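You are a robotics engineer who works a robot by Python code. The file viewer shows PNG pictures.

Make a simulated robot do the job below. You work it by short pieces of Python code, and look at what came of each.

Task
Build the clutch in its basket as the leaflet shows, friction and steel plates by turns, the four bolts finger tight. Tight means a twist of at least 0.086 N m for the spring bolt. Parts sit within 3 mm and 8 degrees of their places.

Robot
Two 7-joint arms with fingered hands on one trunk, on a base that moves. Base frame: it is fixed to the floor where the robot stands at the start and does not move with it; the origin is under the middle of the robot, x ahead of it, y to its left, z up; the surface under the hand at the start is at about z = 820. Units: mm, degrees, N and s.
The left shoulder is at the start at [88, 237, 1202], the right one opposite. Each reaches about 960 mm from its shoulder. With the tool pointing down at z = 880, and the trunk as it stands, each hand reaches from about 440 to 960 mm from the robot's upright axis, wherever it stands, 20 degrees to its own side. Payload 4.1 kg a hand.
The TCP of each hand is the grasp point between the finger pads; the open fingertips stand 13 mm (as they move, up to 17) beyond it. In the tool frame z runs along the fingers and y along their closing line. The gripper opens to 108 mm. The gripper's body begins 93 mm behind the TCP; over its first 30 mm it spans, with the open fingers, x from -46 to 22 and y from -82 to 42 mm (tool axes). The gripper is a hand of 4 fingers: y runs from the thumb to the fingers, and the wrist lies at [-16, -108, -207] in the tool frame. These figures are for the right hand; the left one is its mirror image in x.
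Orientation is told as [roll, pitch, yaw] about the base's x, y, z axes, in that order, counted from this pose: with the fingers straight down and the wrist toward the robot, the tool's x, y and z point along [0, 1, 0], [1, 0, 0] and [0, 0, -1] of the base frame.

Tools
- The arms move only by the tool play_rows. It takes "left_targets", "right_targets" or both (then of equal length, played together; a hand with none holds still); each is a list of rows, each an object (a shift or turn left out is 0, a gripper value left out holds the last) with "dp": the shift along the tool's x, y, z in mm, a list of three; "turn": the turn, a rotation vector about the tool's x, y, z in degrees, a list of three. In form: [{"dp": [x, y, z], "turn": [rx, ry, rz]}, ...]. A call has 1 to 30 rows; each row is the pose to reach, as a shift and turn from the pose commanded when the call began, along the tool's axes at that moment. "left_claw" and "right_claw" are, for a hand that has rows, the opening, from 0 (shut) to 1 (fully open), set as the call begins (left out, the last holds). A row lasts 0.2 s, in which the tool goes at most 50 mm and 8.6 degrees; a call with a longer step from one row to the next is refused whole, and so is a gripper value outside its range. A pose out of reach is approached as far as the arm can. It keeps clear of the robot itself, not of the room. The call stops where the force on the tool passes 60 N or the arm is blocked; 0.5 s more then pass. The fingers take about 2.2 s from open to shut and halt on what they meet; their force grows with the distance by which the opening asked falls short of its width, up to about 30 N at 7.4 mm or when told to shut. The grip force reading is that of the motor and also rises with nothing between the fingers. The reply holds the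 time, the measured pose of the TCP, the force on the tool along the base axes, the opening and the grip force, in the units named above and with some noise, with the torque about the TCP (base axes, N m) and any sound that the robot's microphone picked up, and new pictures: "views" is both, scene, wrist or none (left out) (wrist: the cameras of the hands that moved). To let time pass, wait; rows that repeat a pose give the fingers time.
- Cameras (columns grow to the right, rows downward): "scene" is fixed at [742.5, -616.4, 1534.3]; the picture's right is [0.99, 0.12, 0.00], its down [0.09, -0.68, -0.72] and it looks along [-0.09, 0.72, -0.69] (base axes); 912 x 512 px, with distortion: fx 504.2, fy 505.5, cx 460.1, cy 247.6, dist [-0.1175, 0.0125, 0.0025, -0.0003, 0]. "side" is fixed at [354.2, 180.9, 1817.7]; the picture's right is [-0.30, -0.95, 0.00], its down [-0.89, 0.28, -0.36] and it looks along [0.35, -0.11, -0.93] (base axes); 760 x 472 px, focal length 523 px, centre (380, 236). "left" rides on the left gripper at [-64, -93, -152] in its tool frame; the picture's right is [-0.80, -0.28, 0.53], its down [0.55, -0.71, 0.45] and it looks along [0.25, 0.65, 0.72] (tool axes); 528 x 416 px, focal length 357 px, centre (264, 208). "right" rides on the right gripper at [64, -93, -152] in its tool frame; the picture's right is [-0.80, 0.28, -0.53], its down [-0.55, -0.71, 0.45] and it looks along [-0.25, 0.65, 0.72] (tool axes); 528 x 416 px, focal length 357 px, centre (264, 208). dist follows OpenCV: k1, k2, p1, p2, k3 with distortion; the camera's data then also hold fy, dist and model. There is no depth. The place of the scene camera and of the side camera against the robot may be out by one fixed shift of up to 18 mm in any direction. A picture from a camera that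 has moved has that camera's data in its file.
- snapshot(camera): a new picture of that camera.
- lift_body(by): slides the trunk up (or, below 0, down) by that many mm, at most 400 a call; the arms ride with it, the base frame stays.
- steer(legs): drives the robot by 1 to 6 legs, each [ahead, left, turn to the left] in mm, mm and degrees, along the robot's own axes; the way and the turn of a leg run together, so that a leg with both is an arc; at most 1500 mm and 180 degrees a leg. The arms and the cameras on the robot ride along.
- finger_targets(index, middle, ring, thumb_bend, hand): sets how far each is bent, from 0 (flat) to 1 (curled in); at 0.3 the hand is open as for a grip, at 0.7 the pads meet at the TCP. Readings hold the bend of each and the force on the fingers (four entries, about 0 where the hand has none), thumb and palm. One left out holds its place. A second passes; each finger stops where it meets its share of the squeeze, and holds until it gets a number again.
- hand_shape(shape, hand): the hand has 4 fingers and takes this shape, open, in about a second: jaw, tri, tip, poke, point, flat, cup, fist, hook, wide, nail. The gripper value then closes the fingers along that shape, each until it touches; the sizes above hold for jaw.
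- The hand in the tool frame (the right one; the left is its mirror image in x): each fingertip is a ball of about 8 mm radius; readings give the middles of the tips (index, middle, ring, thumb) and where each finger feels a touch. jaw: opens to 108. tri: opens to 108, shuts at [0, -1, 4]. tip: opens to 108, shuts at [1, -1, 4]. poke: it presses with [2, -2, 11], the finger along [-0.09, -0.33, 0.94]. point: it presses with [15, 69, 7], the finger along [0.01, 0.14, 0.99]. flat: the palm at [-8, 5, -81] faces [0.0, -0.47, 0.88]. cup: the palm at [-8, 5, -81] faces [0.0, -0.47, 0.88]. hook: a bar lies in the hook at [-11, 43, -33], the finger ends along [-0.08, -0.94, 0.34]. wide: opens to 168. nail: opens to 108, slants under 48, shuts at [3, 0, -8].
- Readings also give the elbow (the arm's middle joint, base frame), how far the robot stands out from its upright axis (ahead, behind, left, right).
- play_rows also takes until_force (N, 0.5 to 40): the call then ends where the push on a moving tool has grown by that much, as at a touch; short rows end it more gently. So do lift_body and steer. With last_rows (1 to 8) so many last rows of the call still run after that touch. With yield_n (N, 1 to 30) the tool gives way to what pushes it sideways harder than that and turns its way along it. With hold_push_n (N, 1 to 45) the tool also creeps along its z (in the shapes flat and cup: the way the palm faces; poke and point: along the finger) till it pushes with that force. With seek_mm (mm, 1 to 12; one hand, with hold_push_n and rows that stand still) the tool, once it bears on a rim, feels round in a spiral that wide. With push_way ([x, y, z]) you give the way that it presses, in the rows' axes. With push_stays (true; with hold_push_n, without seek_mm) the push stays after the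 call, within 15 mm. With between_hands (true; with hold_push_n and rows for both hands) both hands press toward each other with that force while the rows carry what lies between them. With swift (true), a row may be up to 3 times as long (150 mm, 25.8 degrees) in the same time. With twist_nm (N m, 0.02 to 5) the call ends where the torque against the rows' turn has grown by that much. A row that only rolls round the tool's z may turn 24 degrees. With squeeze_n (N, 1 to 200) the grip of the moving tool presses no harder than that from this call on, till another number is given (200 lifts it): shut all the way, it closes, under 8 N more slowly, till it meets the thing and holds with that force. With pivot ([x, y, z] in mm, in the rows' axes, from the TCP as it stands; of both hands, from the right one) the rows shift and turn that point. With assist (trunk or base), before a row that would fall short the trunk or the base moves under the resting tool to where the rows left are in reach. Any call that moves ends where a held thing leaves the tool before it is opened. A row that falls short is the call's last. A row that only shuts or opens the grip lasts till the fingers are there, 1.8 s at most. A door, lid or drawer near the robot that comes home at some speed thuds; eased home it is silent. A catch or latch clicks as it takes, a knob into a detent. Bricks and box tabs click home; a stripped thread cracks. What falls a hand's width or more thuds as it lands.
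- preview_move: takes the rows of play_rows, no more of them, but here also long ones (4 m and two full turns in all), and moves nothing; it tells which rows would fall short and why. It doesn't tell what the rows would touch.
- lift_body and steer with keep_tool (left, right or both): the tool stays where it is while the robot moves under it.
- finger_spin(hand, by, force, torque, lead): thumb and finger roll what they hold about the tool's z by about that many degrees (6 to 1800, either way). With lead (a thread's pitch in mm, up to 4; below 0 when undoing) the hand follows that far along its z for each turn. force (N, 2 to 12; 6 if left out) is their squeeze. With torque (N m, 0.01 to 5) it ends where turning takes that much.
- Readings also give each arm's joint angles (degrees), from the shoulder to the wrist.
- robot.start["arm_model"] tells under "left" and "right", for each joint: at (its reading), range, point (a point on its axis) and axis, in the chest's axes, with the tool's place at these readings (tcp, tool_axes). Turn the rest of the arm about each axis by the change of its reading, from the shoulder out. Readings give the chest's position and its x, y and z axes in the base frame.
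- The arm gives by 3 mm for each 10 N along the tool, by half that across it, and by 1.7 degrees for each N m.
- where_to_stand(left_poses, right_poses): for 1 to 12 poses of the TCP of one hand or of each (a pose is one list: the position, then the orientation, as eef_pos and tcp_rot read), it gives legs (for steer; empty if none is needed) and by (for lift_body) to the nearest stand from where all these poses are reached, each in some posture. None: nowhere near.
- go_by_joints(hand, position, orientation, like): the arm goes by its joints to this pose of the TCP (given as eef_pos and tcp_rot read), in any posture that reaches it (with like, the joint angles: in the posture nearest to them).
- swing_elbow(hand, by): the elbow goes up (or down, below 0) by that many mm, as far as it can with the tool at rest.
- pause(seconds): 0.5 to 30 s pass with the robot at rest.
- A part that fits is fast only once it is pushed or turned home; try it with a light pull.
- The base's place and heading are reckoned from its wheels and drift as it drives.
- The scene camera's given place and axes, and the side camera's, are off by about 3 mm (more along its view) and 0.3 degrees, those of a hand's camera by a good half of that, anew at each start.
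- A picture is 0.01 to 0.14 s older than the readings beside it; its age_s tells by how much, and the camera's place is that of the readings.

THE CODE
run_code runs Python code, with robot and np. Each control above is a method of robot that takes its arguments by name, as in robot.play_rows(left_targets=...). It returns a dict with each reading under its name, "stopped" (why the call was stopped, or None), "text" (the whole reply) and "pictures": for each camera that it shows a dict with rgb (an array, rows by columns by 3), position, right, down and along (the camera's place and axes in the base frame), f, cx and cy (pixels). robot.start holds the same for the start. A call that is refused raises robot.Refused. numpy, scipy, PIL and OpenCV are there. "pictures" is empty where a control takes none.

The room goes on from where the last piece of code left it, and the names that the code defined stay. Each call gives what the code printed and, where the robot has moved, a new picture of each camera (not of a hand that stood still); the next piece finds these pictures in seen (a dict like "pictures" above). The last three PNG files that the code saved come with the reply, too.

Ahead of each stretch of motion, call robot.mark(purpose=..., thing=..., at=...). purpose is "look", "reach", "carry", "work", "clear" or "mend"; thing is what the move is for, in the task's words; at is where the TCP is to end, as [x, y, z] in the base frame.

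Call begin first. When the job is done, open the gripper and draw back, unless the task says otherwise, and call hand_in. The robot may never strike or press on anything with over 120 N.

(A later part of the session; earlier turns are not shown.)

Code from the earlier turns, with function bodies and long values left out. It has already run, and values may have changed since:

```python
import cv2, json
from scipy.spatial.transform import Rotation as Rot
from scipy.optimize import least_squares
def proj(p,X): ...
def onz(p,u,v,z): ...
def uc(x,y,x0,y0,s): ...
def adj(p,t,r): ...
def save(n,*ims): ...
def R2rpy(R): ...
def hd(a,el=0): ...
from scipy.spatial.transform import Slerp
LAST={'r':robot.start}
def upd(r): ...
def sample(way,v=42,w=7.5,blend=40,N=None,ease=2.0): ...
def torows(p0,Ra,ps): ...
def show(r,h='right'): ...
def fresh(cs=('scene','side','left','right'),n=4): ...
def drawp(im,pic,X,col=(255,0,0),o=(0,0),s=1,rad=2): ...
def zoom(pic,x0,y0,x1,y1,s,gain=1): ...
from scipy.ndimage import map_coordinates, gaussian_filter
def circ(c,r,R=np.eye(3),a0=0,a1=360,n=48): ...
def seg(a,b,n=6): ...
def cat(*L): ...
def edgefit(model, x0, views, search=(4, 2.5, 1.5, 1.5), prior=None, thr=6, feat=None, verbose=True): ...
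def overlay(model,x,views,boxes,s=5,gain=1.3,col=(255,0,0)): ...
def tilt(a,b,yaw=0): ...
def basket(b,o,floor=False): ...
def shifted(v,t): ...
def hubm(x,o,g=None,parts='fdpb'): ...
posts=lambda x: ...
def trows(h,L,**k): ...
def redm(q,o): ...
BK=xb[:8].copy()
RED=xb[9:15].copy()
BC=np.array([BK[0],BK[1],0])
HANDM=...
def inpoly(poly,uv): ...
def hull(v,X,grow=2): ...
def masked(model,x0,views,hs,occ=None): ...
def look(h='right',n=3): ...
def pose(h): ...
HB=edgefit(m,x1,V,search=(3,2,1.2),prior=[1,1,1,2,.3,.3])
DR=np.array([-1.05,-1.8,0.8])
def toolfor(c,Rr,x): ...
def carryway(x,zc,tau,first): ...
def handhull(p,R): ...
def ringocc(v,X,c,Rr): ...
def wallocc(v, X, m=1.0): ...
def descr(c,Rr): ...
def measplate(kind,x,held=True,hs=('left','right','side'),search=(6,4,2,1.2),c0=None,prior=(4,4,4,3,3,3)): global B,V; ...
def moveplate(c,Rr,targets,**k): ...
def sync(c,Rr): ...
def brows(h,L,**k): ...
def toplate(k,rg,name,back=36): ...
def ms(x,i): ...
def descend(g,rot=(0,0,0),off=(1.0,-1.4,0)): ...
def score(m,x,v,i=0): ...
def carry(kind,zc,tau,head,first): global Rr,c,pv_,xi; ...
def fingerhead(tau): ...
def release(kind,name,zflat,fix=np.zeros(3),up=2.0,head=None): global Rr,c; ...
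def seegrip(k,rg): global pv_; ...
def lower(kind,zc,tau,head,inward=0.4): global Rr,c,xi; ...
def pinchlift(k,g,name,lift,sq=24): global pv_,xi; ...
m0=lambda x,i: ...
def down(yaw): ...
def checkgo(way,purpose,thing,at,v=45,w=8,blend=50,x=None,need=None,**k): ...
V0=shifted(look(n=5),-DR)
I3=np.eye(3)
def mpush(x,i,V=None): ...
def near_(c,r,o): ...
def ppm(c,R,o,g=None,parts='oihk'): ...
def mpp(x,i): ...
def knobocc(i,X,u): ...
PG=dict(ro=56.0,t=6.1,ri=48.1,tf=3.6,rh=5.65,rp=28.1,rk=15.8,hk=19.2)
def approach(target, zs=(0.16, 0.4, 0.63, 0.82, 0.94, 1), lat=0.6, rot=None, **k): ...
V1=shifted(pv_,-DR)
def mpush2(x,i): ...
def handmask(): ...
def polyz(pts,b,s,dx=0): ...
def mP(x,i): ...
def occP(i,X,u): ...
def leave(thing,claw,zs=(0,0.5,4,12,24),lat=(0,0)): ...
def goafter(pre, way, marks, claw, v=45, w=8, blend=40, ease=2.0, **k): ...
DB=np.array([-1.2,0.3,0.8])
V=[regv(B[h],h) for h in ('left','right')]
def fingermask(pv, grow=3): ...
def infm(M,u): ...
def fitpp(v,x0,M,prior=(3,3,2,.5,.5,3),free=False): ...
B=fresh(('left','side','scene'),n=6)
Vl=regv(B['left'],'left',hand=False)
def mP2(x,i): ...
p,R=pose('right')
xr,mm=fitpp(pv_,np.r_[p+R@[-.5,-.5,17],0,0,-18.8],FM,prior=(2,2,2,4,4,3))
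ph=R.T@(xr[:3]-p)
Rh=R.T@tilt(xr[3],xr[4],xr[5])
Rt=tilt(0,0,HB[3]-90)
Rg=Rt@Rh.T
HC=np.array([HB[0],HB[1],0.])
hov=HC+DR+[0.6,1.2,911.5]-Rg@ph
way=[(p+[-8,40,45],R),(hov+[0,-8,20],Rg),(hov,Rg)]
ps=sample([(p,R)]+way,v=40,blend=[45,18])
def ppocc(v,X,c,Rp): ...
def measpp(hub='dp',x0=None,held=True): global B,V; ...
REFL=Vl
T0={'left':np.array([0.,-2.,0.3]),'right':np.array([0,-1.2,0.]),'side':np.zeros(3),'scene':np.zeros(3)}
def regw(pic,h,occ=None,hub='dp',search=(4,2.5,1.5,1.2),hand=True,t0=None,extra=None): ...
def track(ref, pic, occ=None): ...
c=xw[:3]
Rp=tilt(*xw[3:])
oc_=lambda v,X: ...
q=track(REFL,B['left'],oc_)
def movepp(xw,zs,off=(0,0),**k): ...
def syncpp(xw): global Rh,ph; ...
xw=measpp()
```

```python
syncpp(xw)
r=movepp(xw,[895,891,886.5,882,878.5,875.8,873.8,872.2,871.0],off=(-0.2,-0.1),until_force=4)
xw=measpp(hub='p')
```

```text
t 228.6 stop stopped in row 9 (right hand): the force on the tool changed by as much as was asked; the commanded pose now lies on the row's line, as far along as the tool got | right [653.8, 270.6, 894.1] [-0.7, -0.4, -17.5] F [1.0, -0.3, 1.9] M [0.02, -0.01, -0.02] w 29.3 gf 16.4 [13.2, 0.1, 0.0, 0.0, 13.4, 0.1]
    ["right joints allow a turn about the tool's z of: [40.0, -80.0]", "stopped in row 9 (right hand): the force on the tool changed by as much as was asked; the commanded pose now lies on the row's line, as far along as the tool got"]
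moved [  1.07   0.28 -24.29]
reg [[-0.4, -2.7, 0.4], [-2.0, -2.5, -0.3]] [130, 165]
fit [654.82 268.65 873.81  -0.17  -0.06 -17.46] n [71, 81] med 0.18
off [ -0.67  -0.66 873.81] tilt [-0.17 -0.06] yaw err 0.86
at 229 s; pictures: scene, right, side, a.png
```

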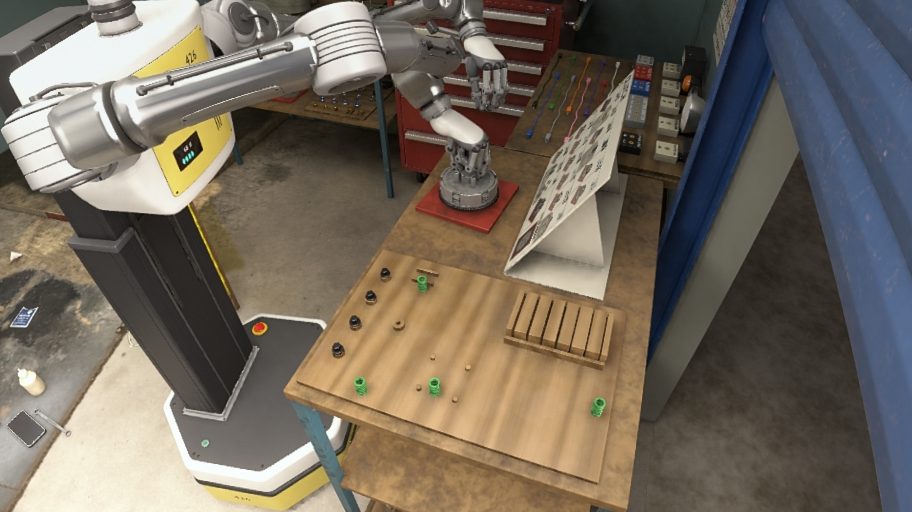

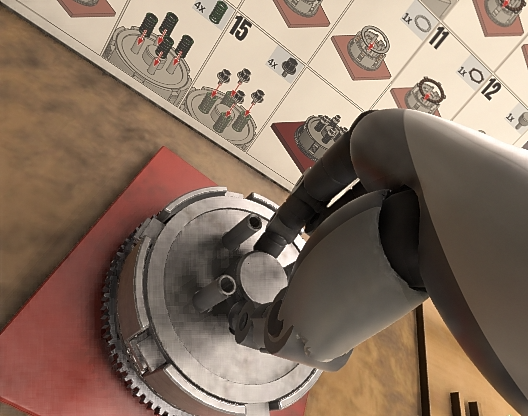

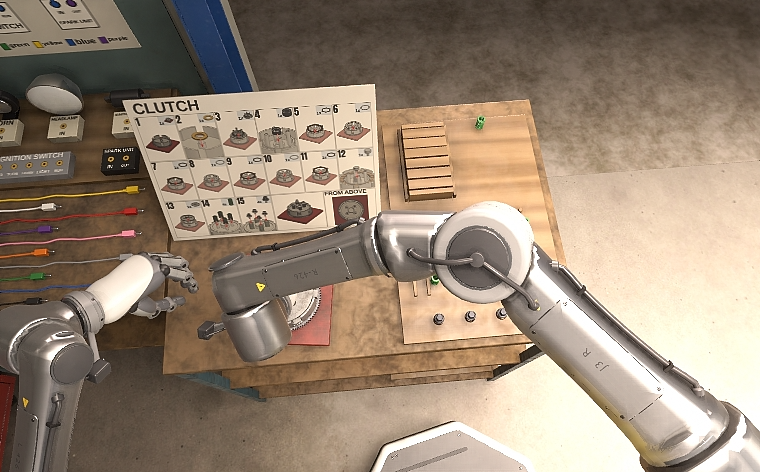

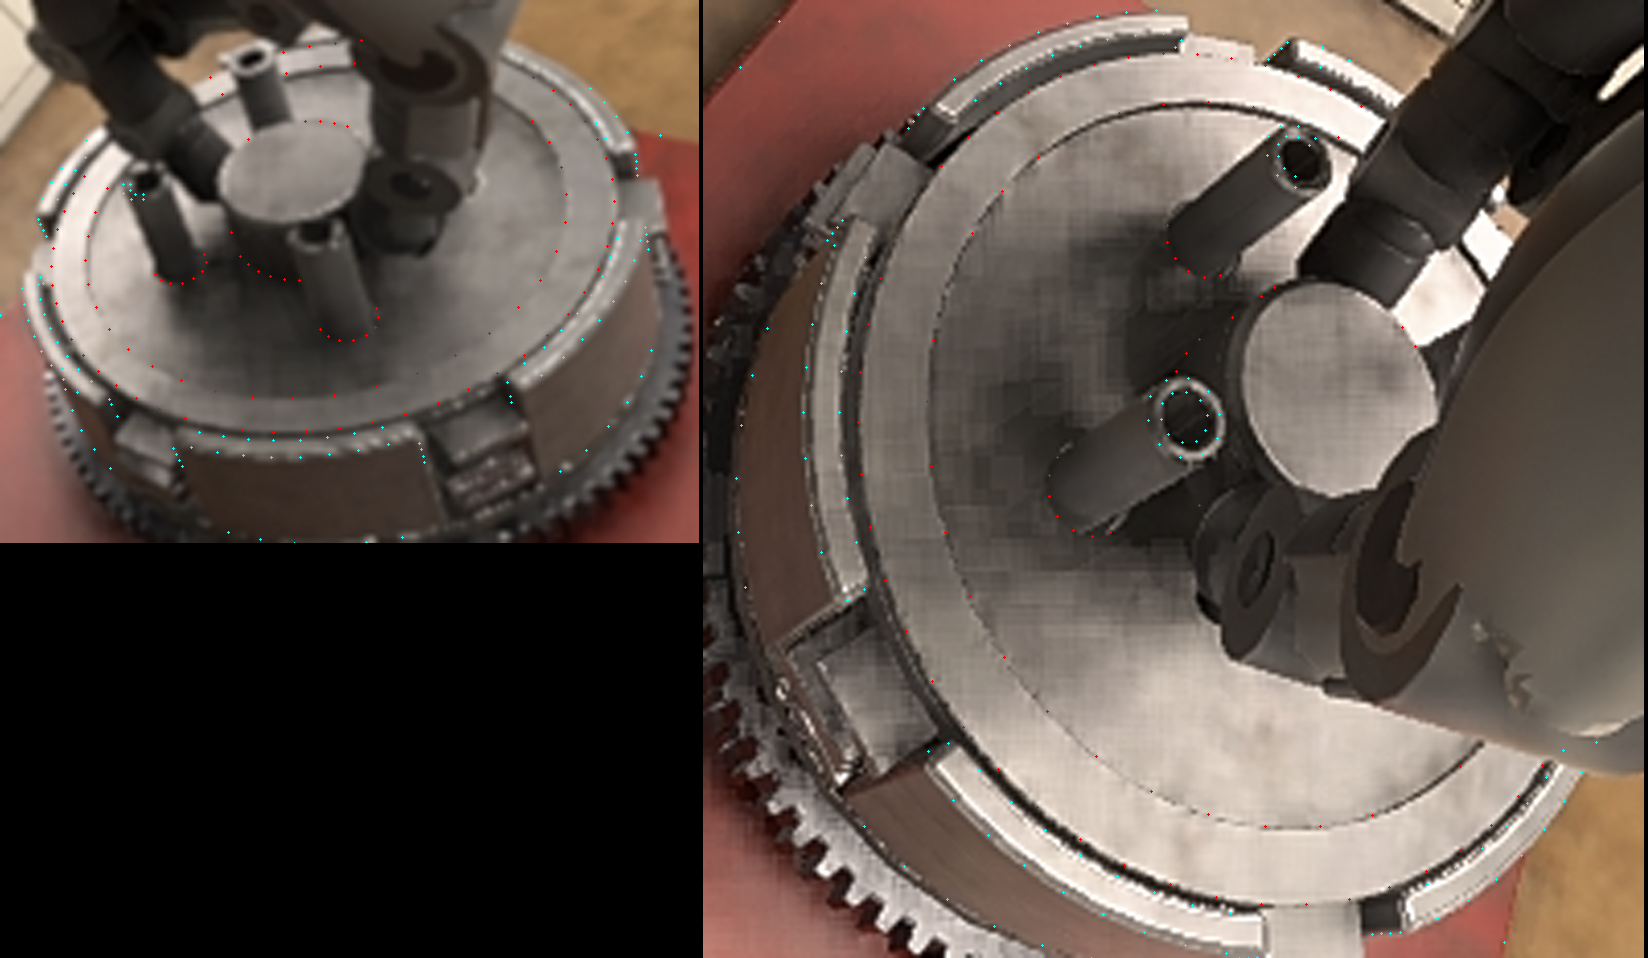

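```python
r=leave('pressure plate',0.39,zs=(0,0.5,5,15,30))
xw=measpp(hub='p',x0=xw)
SP={'D':np.array([601.8,-13.5,857.5]),'B':np.array([659.,-222,857.5]),'C':np.array([544.6,-233.5,857.5]),'A':np.array([904.6,-227.3,857.5])}
Rg=down(-18.3); pg=SP['D']+[0,0,-2]+DB-Rg@[0.3,-0.3,0]; hov=pg+[0,0,36]; p,R=pose('right')
way=[(p+[-4,-25,20],Rg),(hov+[6,45,22],Rg),(hov,Rg)]
r=checkgo(way,'reach','spring 1',pg,blend=[25,40],claw=0.26)
pv_=look(); save('b.png',zoom(pv_,160,250,300,370,8,1.0))
```

```text
t 231.0 stop None | right [654.6, 270.9, 923.4] [-0.7, -0.3, -17.5] F [-0.1, -0.1, -0.6] M [0.01, 0.01, 0.02] w 44.2 gf 0.1 [0.1, 0.0, 0.1, 0.0, 0.1, 0.1]
    ["right joints allow a turn about the tool's z of: [40.0, -80.0]"]
reg [[-0.3, -2.6, 0.3], [-2.2, -1.5, -1.5]] [183, 188]
fit [654.89 268.71 873.66  -0.14  -0.01 -17.91] n [109, 105] med 0.18
off [ -0.6   -0.59 873.66] tilt [-0.14 -0.01] yaw err 0.41
9 {'hand-leaflet': 127, 'hand-rack': 1060, 'hand-table': 23, 'hand-lefthand': 79, 'hand-posts': 19}
every row is in reach
t 233.5 stop None | right [599.6, -11.4, 893.2] [-0.1, 0.0, -18.3] F [-0.8, 0.3, 0.2] M [-0.02, -0.02, -0.02] w 26.1 gf 0.0 [0.0, 0.1, 0.0, 0.1, 0.0, 0.0]
    ["right joints allow a turn about the tool's z of: [280.0, -170.0]"]
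[[-0.1, 21.4, 3.2], [-8.6, -4.0, -50.7], [-26.3, -8.3, -59.9], [-1.0, -21.7, 2.3]] [107.7, 35.1, -112.7, 116.3, -119.3, 70.8, -49.0] [526.1, -224.0, 1336.4]
at 233 s; pictures: scene, right, side, a.png, b.png
```

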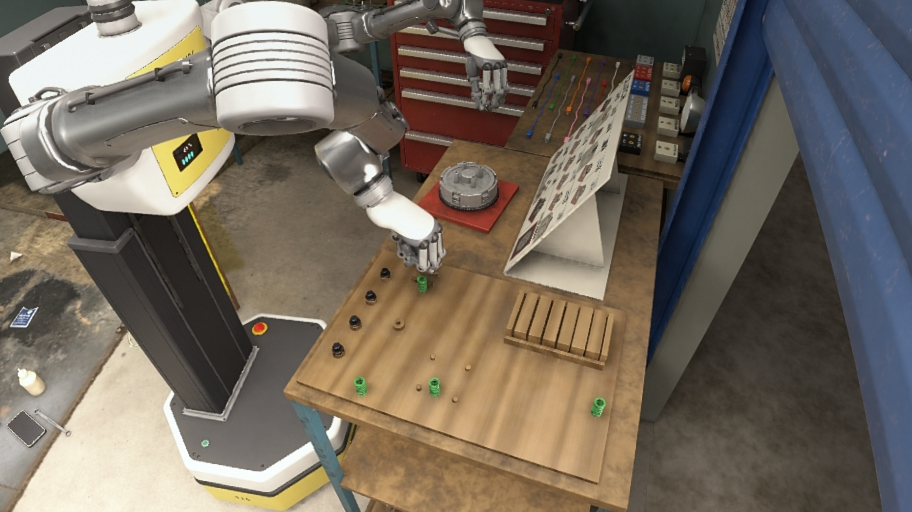

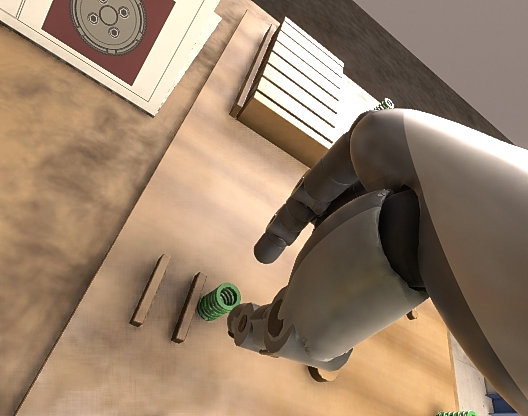

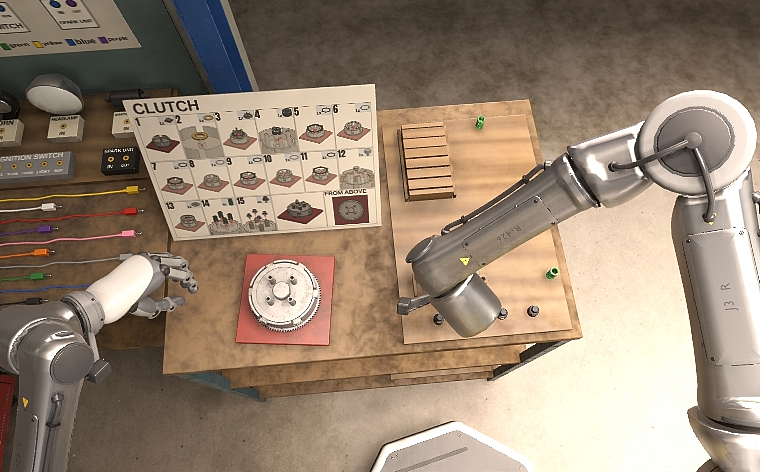

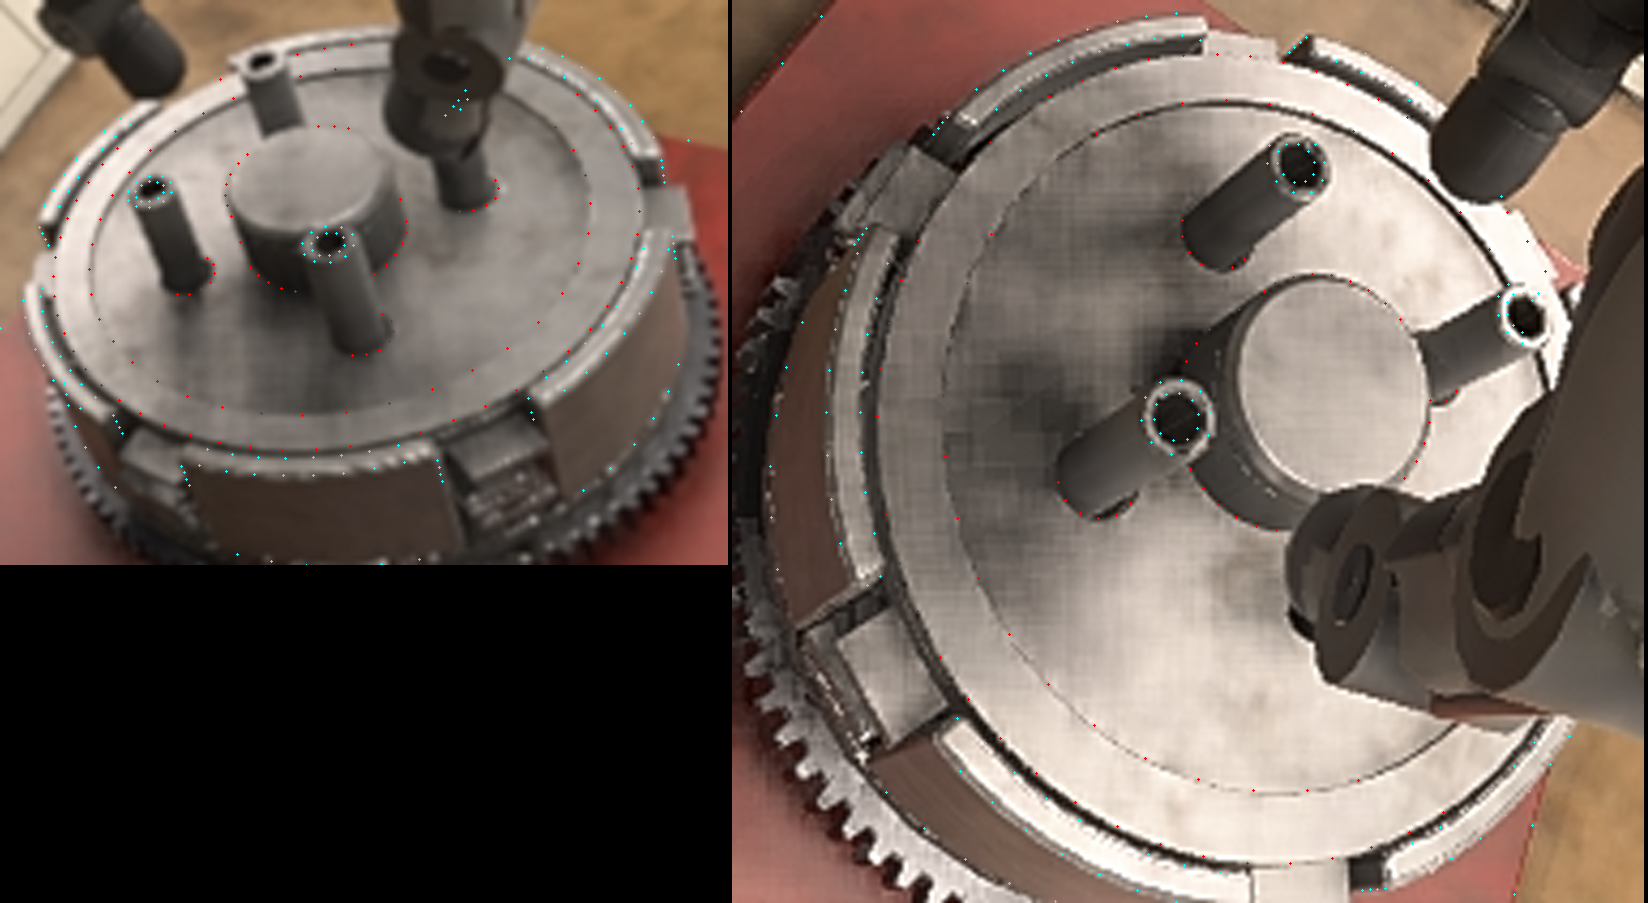

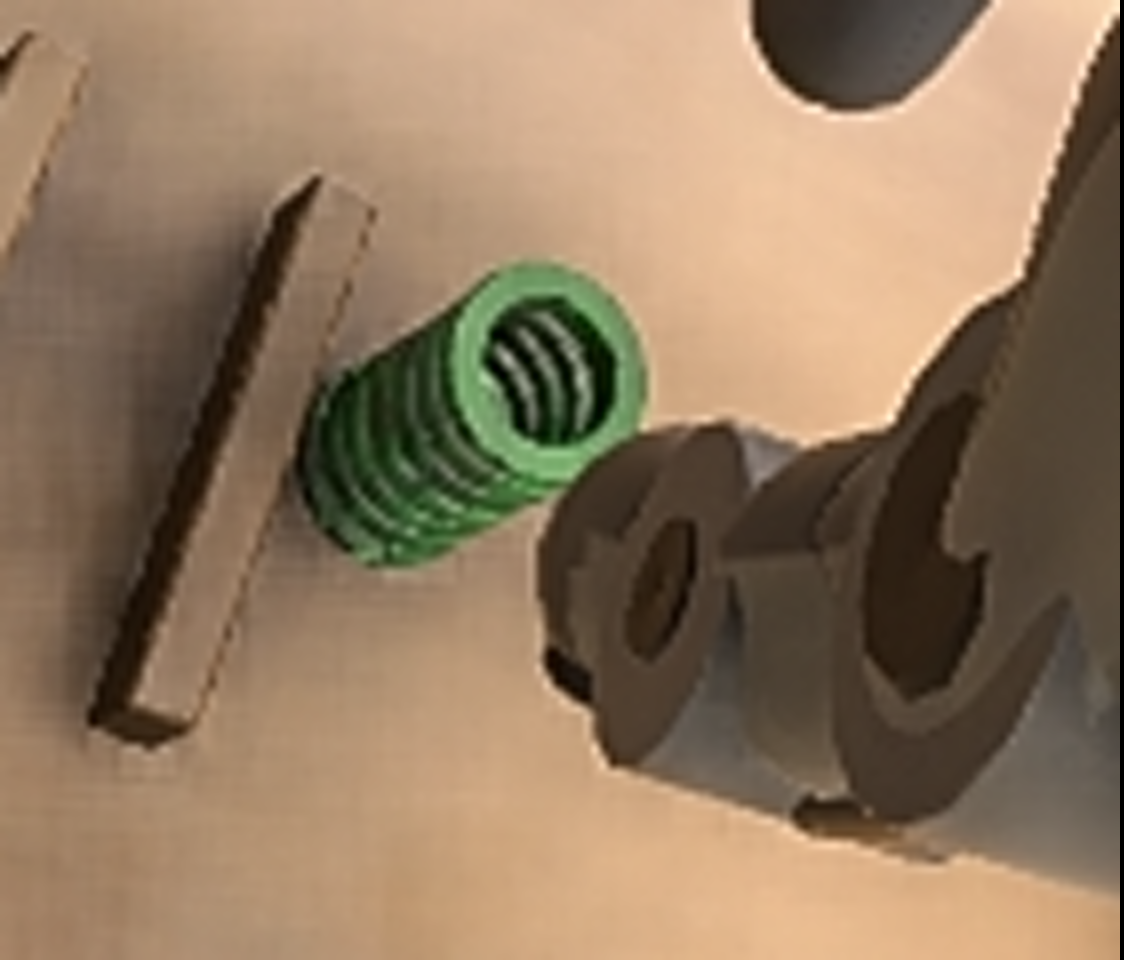

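```python
SG=dict(ro=8,ri=5.3,h=28)
def sprm(top,Rs,o,g=None,inner=True):
    g=g or SG; top=np.array(top,float); X,T=circ(top,g['ro'],Rs,n=32); Xb,Tb=circ(top-Rs[:,2]*g['h'],g['ro'],Rs,n=32)
    d=np.array(o)-top; d-=Rs[:,2]*(d@Rs[:,2]); d/=np.linalg.norm(d); s_=np.cross(Rs[:,2],d)*(g['ro']-.15)
    k=BOTK(Rs,d); L=[(X,T),(Xb[k],Tb[k]),seg(top+s_,top+s_-Rs[:,2]*g['h'],7),seg(top-s_,top-s_-Rs[:,2]*g['h'],7)]
    if inner: L.append(circ(top,g['ri'],Rs,n=20))
    return cat(*L)
def BOTK(Rs,d):
    a=np.degrees(np.arctan2(d@Rs[:,1],d@Rs[:,0])); return (int(round(a/360*32))+np.arange(-7,8))%32
p,R=pose('right'); FM=fingermask(pv_,1)
V2=[pv_,shifted(V0,DR),shifted(V1,DR)]
c0=onz(pv_,*uc(548,370,160,250,8),858); print(c0)
def m(x,i):
    g=dict(ro=x[0],ri=x[1],h=x[2]); return sprm([x[3+3*i],x[4+3*i],x[5+3*i]+x[2]],I3,V2[i]['position'],g)
c1=onz(V2[1],70,208.5,858); c2=onz(V2[2],91,177,858); print(c1,c2)
x0=np.r_[8,5.3,28,c0[:2],829.9,c1[:2],829.9,c2[:2],829.9]
mm=masked(m,x0,V2,['x']*3,lambda i,X,u:infm(FM,u) if i==0 else np.zeros(len(u),bool))
xs=edgefit(mm,x0,V2,search=(3,2,1.2),prior=[1,1,2]+[2,2,.6]*3)
save('a.png',*overlay(mm,xs,V2,[(190,275,250,330),(40,190,100,250),(58,155,120,228)],9))
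```

```text
[600.60556799 -12.21990219 858.        ]
[601.21548701 -12.56492535 858.        ] [600.50649042 -12.67934721 858.        ]
fit [  8.15   5.59  28.28 600.58 -12.31 829.95 600.99 -12.51 830.08 600.75 -13.12 829.59] n [74, 81, 80] med 0.16
at 233 s; pictures: a.png
```

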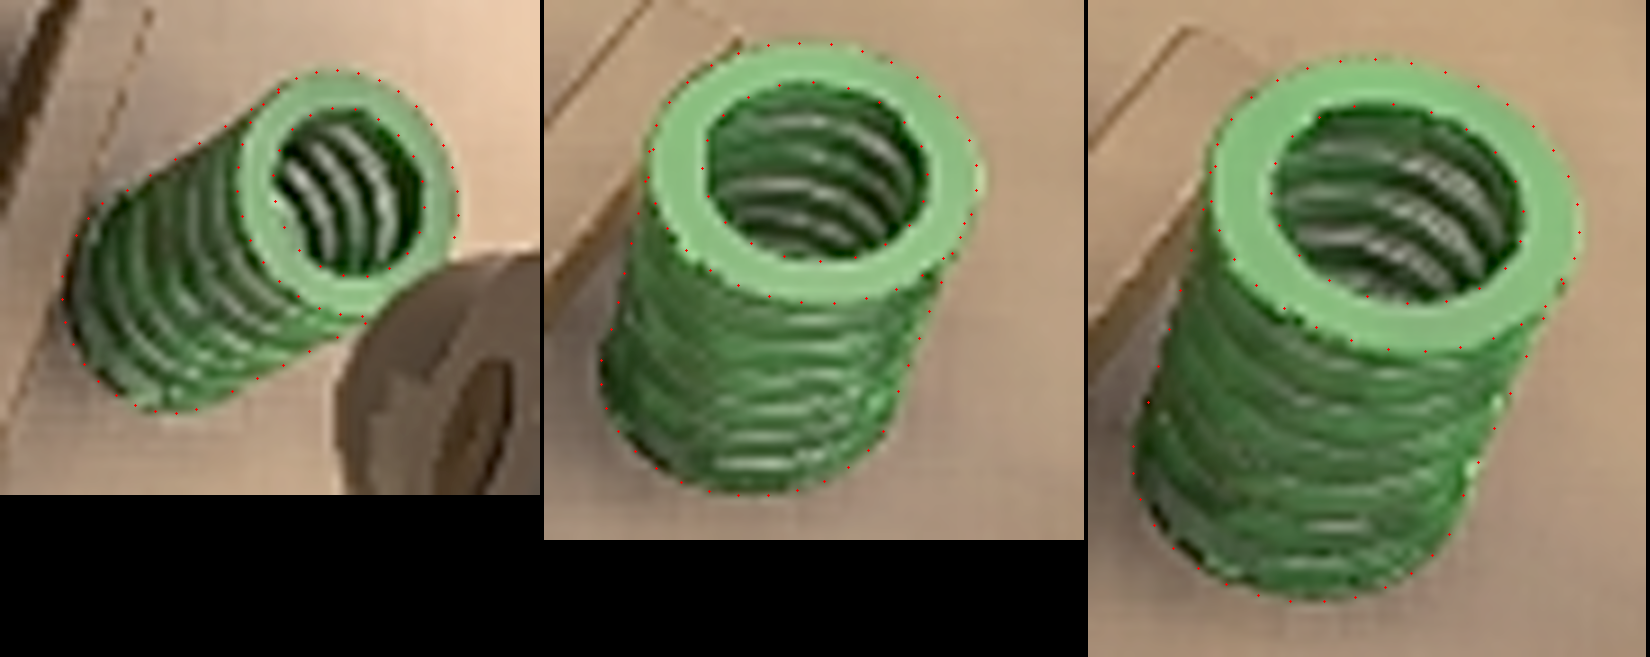

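```python
SG=dict(ro=8.15,ri=5.6,h=28.3)
def greenf(im):
    im=im.astype(float); return np.dstack([(im[...,1]-(im[...,0]+im[...,2])/2)*2,im[...,1]*.5,im[...,0]*.5])
def seespring(top0,held=False,show_=True):
    global pv_
    pv_=look(); p,R=pose('right'); FM=fingermask(pv_,1)
    m=lambda x,i:sprm(x[:3],tilt(x[3],x[4]),pv_['position'])
    x0=np.r_[top0,0,0]
    if not held:
        # find the green blob first
        g=pv_['rgb'].astype(float); G=(g[...,1]>1.12*g[...,0])&(g[...,1]>1.12*g[...,2]); best=None
        for dx in np.arange(-9,9.1,1.5):
            for dy in np.arange(-9,9.1,1.5):
                t=top0+[dx,dy,0]; hl=hull(pv_,np.vstack([circ(t,8.15,n=16)[0],circ(t-[0,0,28.3],8.15,n=16)[0]]),0); M=np.zeros(G.shape,np.uint8); cv2.fillPoly(M,[hl.round().astype(np.int32)],1)
                s=(G&(M>0)).sum()
                if best is None or s>best[0]: best=(s,t)
        x0=np.r_[best[1],0,0]
    mm=masked(m,x0,[pv_],['x'],lambda i,X,u:infm(FM,u))
    x=edgefit(mm,x0,[pv_],search=(3,2,1.2),prior=(2,2,.7,4,4) if held else (2,2,.4,.05,.05))
    print('top in tool',(R.T@(x[:3]-p)).round(2))
    if show_:
        u=proj(pv_,np.array([x[:3]-[0,0,10]]))[0].round().astype(int); save('a.png',*overlay(mm,x,[pv_],[(u[0]-45,u[1]-45,u[0]+45,u[1]+45)],8))
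    return x
SGRIP=np.array([0.3,-0.2,-1.9])
xs=seespring(np.array([600.6,-12.3,858.2])); p,R=pose('right')
r=approach(xs[:3]-R@SGRIP+[-0.6,-0.2,0]); xs=seespring(xs[:3])
```

```text
fit [600.59 -12.34 858.19  -0.     0.01] n [74] med 0.08
top in tool [-0.04  0.93 34.87]
t 234.9 stop None | right [599.4, -14.5, 856.2] [-0.1, 0.0, -18.3] F [-0.5, 0.1, -0.6] M [-0.01, -0.01, 0.02] w 26.1 gf 0.1 [0.1, 0.0, 0.1, 0.1, 0.1, 0.0]
    ["right joints allow a turn about the tool's z of: [280.0, -160.0]"]
fit [600.93 -13.17 858.01  -0.    -0.01] n [75] med 0.15
top in tool [ 2.11  0.28 -2.58]
at 235 s; pictures: scene, right, side, a.png
```

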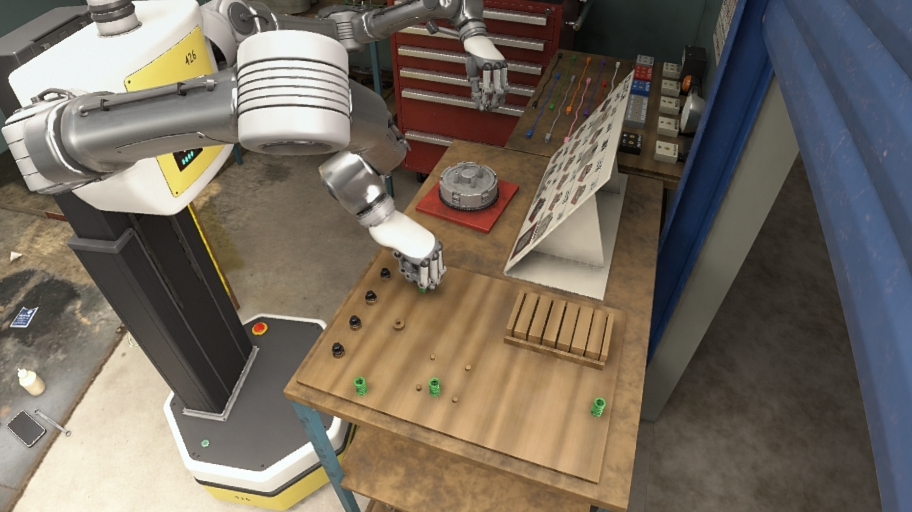

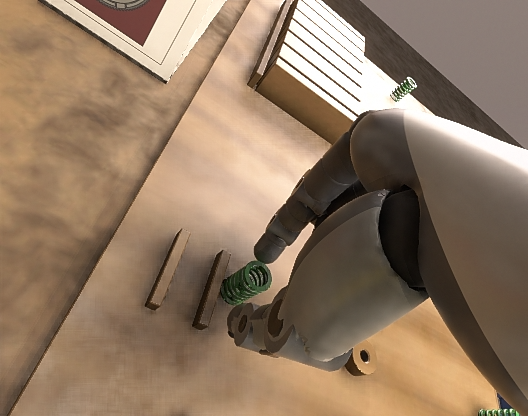

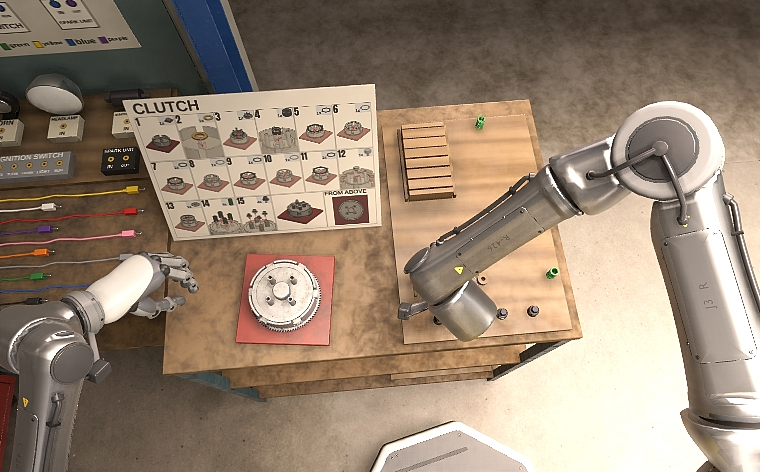

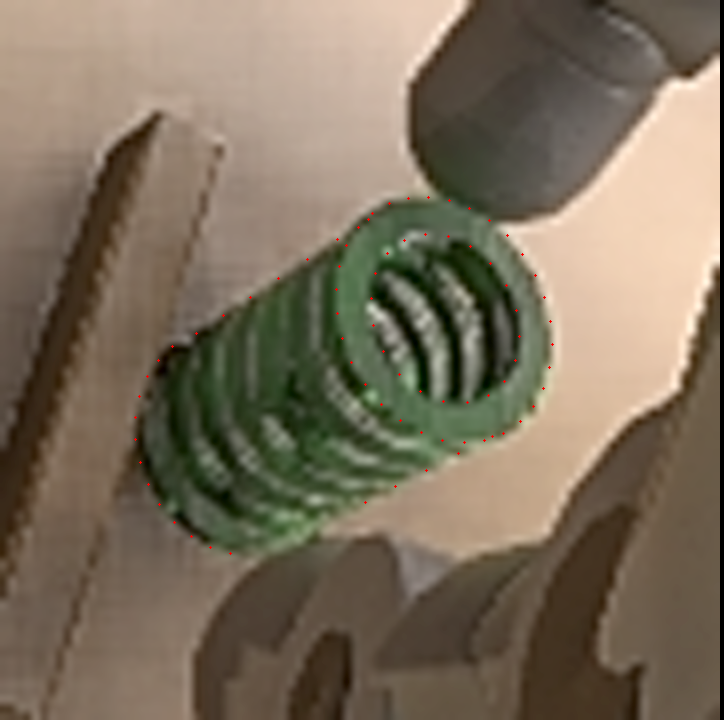

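```python
PO=posts(HB); POSTS=[PO[2],PO[1],PO[3],PO[0]]  # headings 297, 207, 27, 117
def pinchspring(xs,name,post,sq=6):
    p,R=pose('right'); d=np.clip(R.T@(xs[:3]-p)-SGRIP+[0,0,0.6],-2.5,2.5); print('d',d.round(2))
    r=trows('right',[d,d,d],claw=0.06,squeeze_n=sq); print(r['right_fingertips'])
    assert 11<r['right_grip_width']<19
    robot.mark(purpose='carry',thing=name,at=(post+DR+[0,0,1]).round(1).tolist())
    r=brows('right',[[0,0,z_] for z_ in (3,10,22,35)]); p,R=pose('right')
    x=seespring(p+R@SGRIP,held=True); return x
xs=pinchspring(xs,'spring 1',POSTS[0])
```

```text
d [ 1.81  0.48 -0.08]
t 236.0 stop None | right [601.0, -12.1, 856.4] [-0.1, -0.1, -18.3] F [0.2, -1.1, -0.4] M [0.02, -0.02, 0.0] w 12.2 gf 6.1 [4.4, 0.0, 0.0, 0.0, 4.5, 0.0]
    ["right joints allow a turn about the tool's z of: [280.0, -170.0]"]
[[0.4, 13.3, 3.7], [-9.2, -4.0, -52.1], [-27.4, -7.3, -61.1], [0.2, -15.6, 3.2]]
t 237.4 stop None | right [600.8, -13.1, 892.8] [-0.1, 0.0, -18.3] F [0.7, -0.2, -0.2] M [0.0, 0.03, 0.02] w 11.7 gf 5.9 [5.8, 0.1, 0.0, 0.1, 6.0, 0.0]
    ["right joints allow a turn about the tool's z of: [280.0, -170.0]"]
fit [599.51 -12.67 893.74   0.78   0.39] n [47] med 0.09
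top in tool [-0.38 -1.42 -1.98]
at 237 s; pictures: scene, right, side, a.png
```

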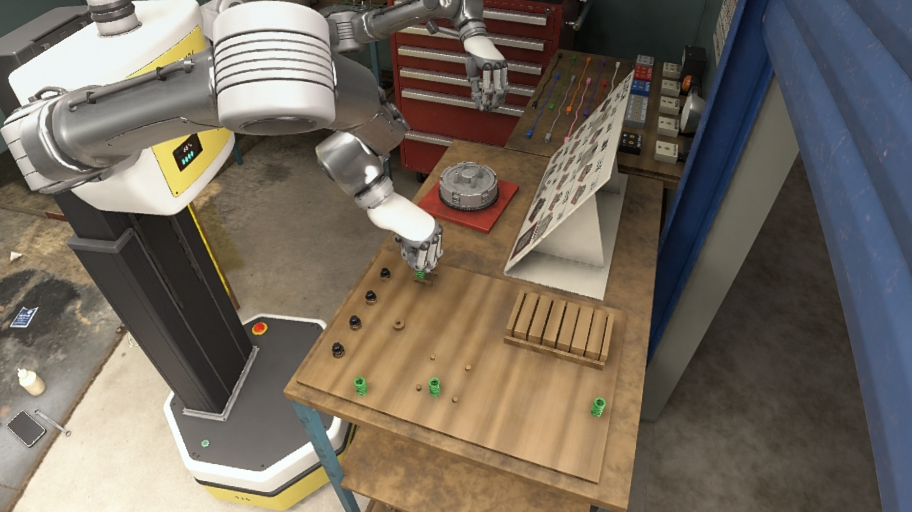

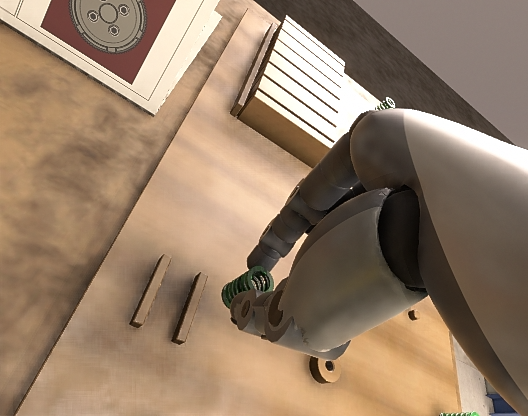

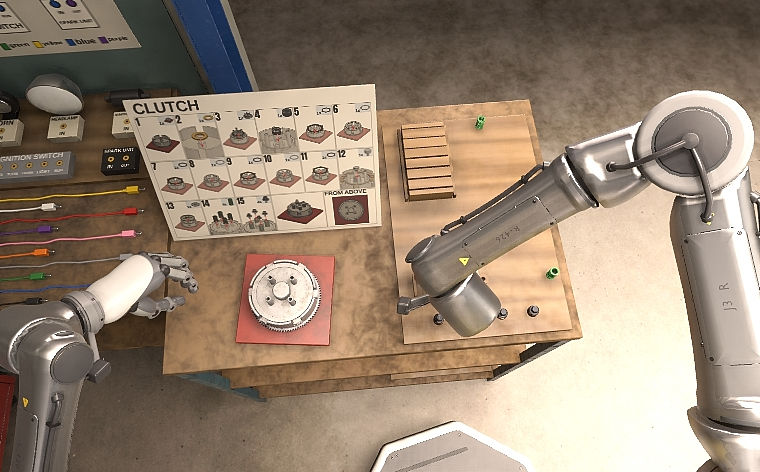

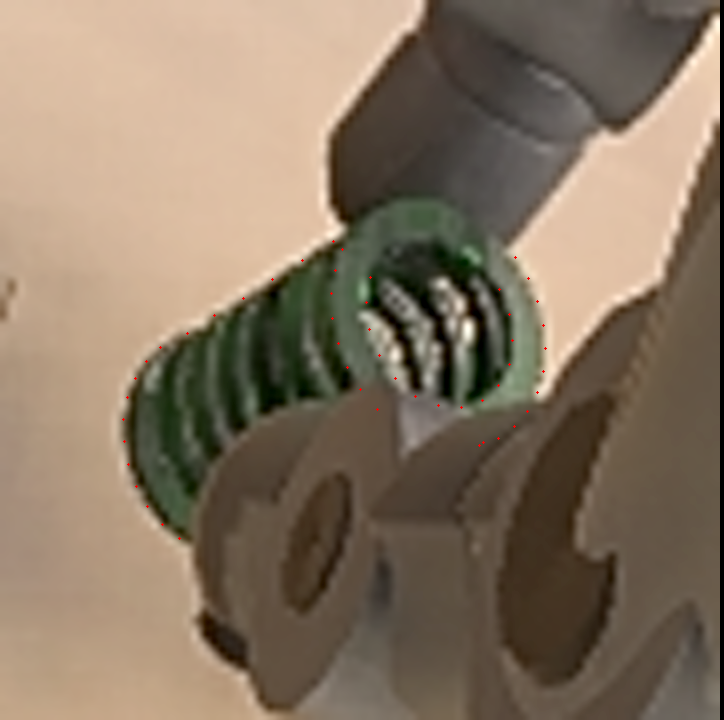

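```python
XPP=xw.copy(); ONPOST=[]   # things already on posts: (post, radius, top)
def stuffocc(v,X,held=None):
    u=proj(v,X); b=np.zeros(len(X),bool); c=XPP[:3]; o=np.array(v['position']); dist=lambda q:np.linalg.norm((np.array(q)-o)[...,:2],axis=-1)
    hl=hull(v,np.vstack([circ(c+[0,0,19.2],15.8)[0],circ(c+[0,0,3.6],15.8)[0]]),1); b|=inpoly(hl,u)&(X[:,2]<890)&(np.linalg.norm((X-c)[:,:2],axis=1)>17)
    for q in PO: b|=inpoly(hull(v,np.vstack([circ(q,4.5)[0],circ([q[0],q[1],877],4.5)[0]]),1),u)&(X[:,2]<900)
    for q,rr,zt in ONPOST: b|=inpoly(hull(v,np.vstack([circ([q[0],q[1],zt],rr)[0],circ([q[0],q[1],877],8.2)[0]]),1.5),u)
    if held is not None: b|=inpoly(hull(v,held,2.5),u)
    return b
def ppextra(v):
    X,T=ppm(XPP[:3],tilt(*XPP[3:]),v['position'],PG,'oi'); k=~wallocc(v,X)
    return cat((X[k],T[k]),circ(XPP[:3]+[0,0,19.2],15.0,n=1))
def leftfingers(v,u):
    p,R=pose('right'); T=np.array(LAST['r']['right_fingertips']); b=np.zeros(len(u),bool)
    def ball(c,r):
        d=np.array(c)-v['position']; d/=np.linalg.norm(d); a=np.cross(d,[0,.1,1]); a/=np.linalg.norm(a); bb=np.cross(d,a); an=np.linspace(0,6.3,20)
        return np.array(c)+r*(np.cos(an)[:,None]*a+np.sin(an)[:,None]*bb)
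    for t,dd,r0 in ((T[0],[1,15,-16],7.5),(T[3],[0,-12,-14],9)):
        b|=inpoly(hull(v,np.vstack([ball(p-DR+R@(t+e),rr) for e,rr in (([0,0,0],r0),(dd,10),(np.array(dd)*[1,1.7,4],12))]),1),u)
    return b
def views(held=None):
    global B,V
    B=fresh(('left','right'),n=4)
    V=[regw(B[h],h,lambda v,X:stuffocc(v,X,held)|(leftfingers(v,proj(v,X)) if h=='left' else False),hub='p',extra=ppextra,t0=T0[h]) for h in ('left','right')]
    print('reg',[v['regx'].round(1).tolist() for v in V],[len(v['regpts']) for v in V]); return V
T0['right']=np.array([-1.2,-1.8,-1.0]); T0['left']=np.array([-.3,-2.3,.8])
def measspring(post,x0=None,s=9):
    p,R=pose('right')
    if x0 is None:
        n=R@sn; x0=np.r_[p-DR+T0['right']+R@sp,np.degrees(-n[1]),np.degrees(n[0])]
    top=x0[:3]; n=tilt(x0[3],x0[4])[:,2]
    V=views(np.vstack([circ(top,8.2)[0],circ(top-n*28.3,8.2)[0]])); FM=fingermask(B['right'],1)
    if 'sp' in globals() and LAST['r']['right_finger_force']>2: x0[:3]=p-DR+V[1]['regx']+R@sp
    m=lambda x,i:sprm(x[:3],tilt(x[3],x[4]),V[i]['position'])
    mm=masked(m,x0,V,['x','x'],lambda i,X,u:infm(FM,u) if i==1 else leftfingers(V[0],u))
    x=edgefit(mm,x0,V,search=(3,2,1.2),prior=(2,2,1,1.5,1.5)); foot=x[:3]-tilt(x[3],x[4])[:,2]*28.3
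    print('top',(x[:3]-post*[1,1,0]).round(2),'foot',(foot-post*[1,1,0]).round(2))
    ims=[]
    for i,v in enumerate(V):
        u=proj(v,np.array([foot+[0,0,6]]))[0].round().astype(int); b=(u[0]-45,u[1]-45,u[0]+45,u[1]+45); im=zoom(v,*b,s,1.3)
        drawp(im,v,mm(x,i)[0],(255,0,0),b[:2],s,1); drawp(im,v,v['regpts'],(0,255,255),b[:2],s,1); drawp(im,v,circ(post,4.5,n=12)[0],(255,255,0),b[:2],s,1); ims.append(im)
    save('a.png',*ims); return x,foot
def carryspring(xs,post,yaw=-18.3,bias=(1.2,1.0,0),via=None):
    global sp,sn
    p,R=pose('right'); sp=R.T@(xs[:3]-p); sn=R.T@tilt(xs[3],xs[4])[:,2]
    R0=down(yaw); n=R0@sn; ax=np.cross(n,[0,0,1]); Rg=Rot.from_rotvec(ax).as_matrix()@R0
    hov=post+DR+bias+[0,0,7+28.3]-Rg@sp; d=(hov-p)*[1,1,0]; d/=np.linalg.norm(d); sl=Slerp([0,1],Rot.from_matrix([R,Rg]))
    way=[(np.r_[(p+d*45)[:2],hov[2]+8],sl(.15).as_matrix())]+([(np.array(via,float),sl(.6).as_matrix())] if via is not None else [])+[(hov-d*6+[0,0,16],Rg),(hov,Rg)]
    r=checkgo(way,None,'',hov,v=45,blend=[40]+[80]*(via is not None)+[14],hold=1)
    return measspring(post)
xs,foot=carryspring(xs,POSTS[0])
```

```text
9 {'hand-leaflet': 133, 'hand-rack': 1071, 'hand-table': 35, 'hand-lefthand': 82, 'hand-posts': 23}
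every row is in reach
t 239.7 stop None | right [671.3, 243.9, 937.4] [-0.8, -0.7, -18.3] F [0.5, -1.3, 0.2] M [0.02, -0.02, 0.01] w 12.7 gf 6.4 [6.1, 0.0, 0.0, 0.0, 6.1, 0.0]
    ["right joints allow a turn about the tool's z of: [60.0, -80.0]"]
[[0.5, 12.9, 4.3], [-8.5, -2.3, -63.0], [-27.0, -5.0, -70.8], [0.0, -15.1, 2.9]] [111.0, 5.0, -101.7, 69.1, -100.1, 74.8, -71.7] [510.8, -25.2, 1303.6]
reg [[-0.2, -2.8, 0.2], [-0.5, -1.8, -1.1]] [328, 329]
fit [669.48 243.9  937.11  -0.39   0.94] n [34, 48] med 0.19
top [  1.37  -0.29 937.11] foot [  0.91  -0.48 908.82]
at 240 s; pictures: scene, right, side, a.png
```

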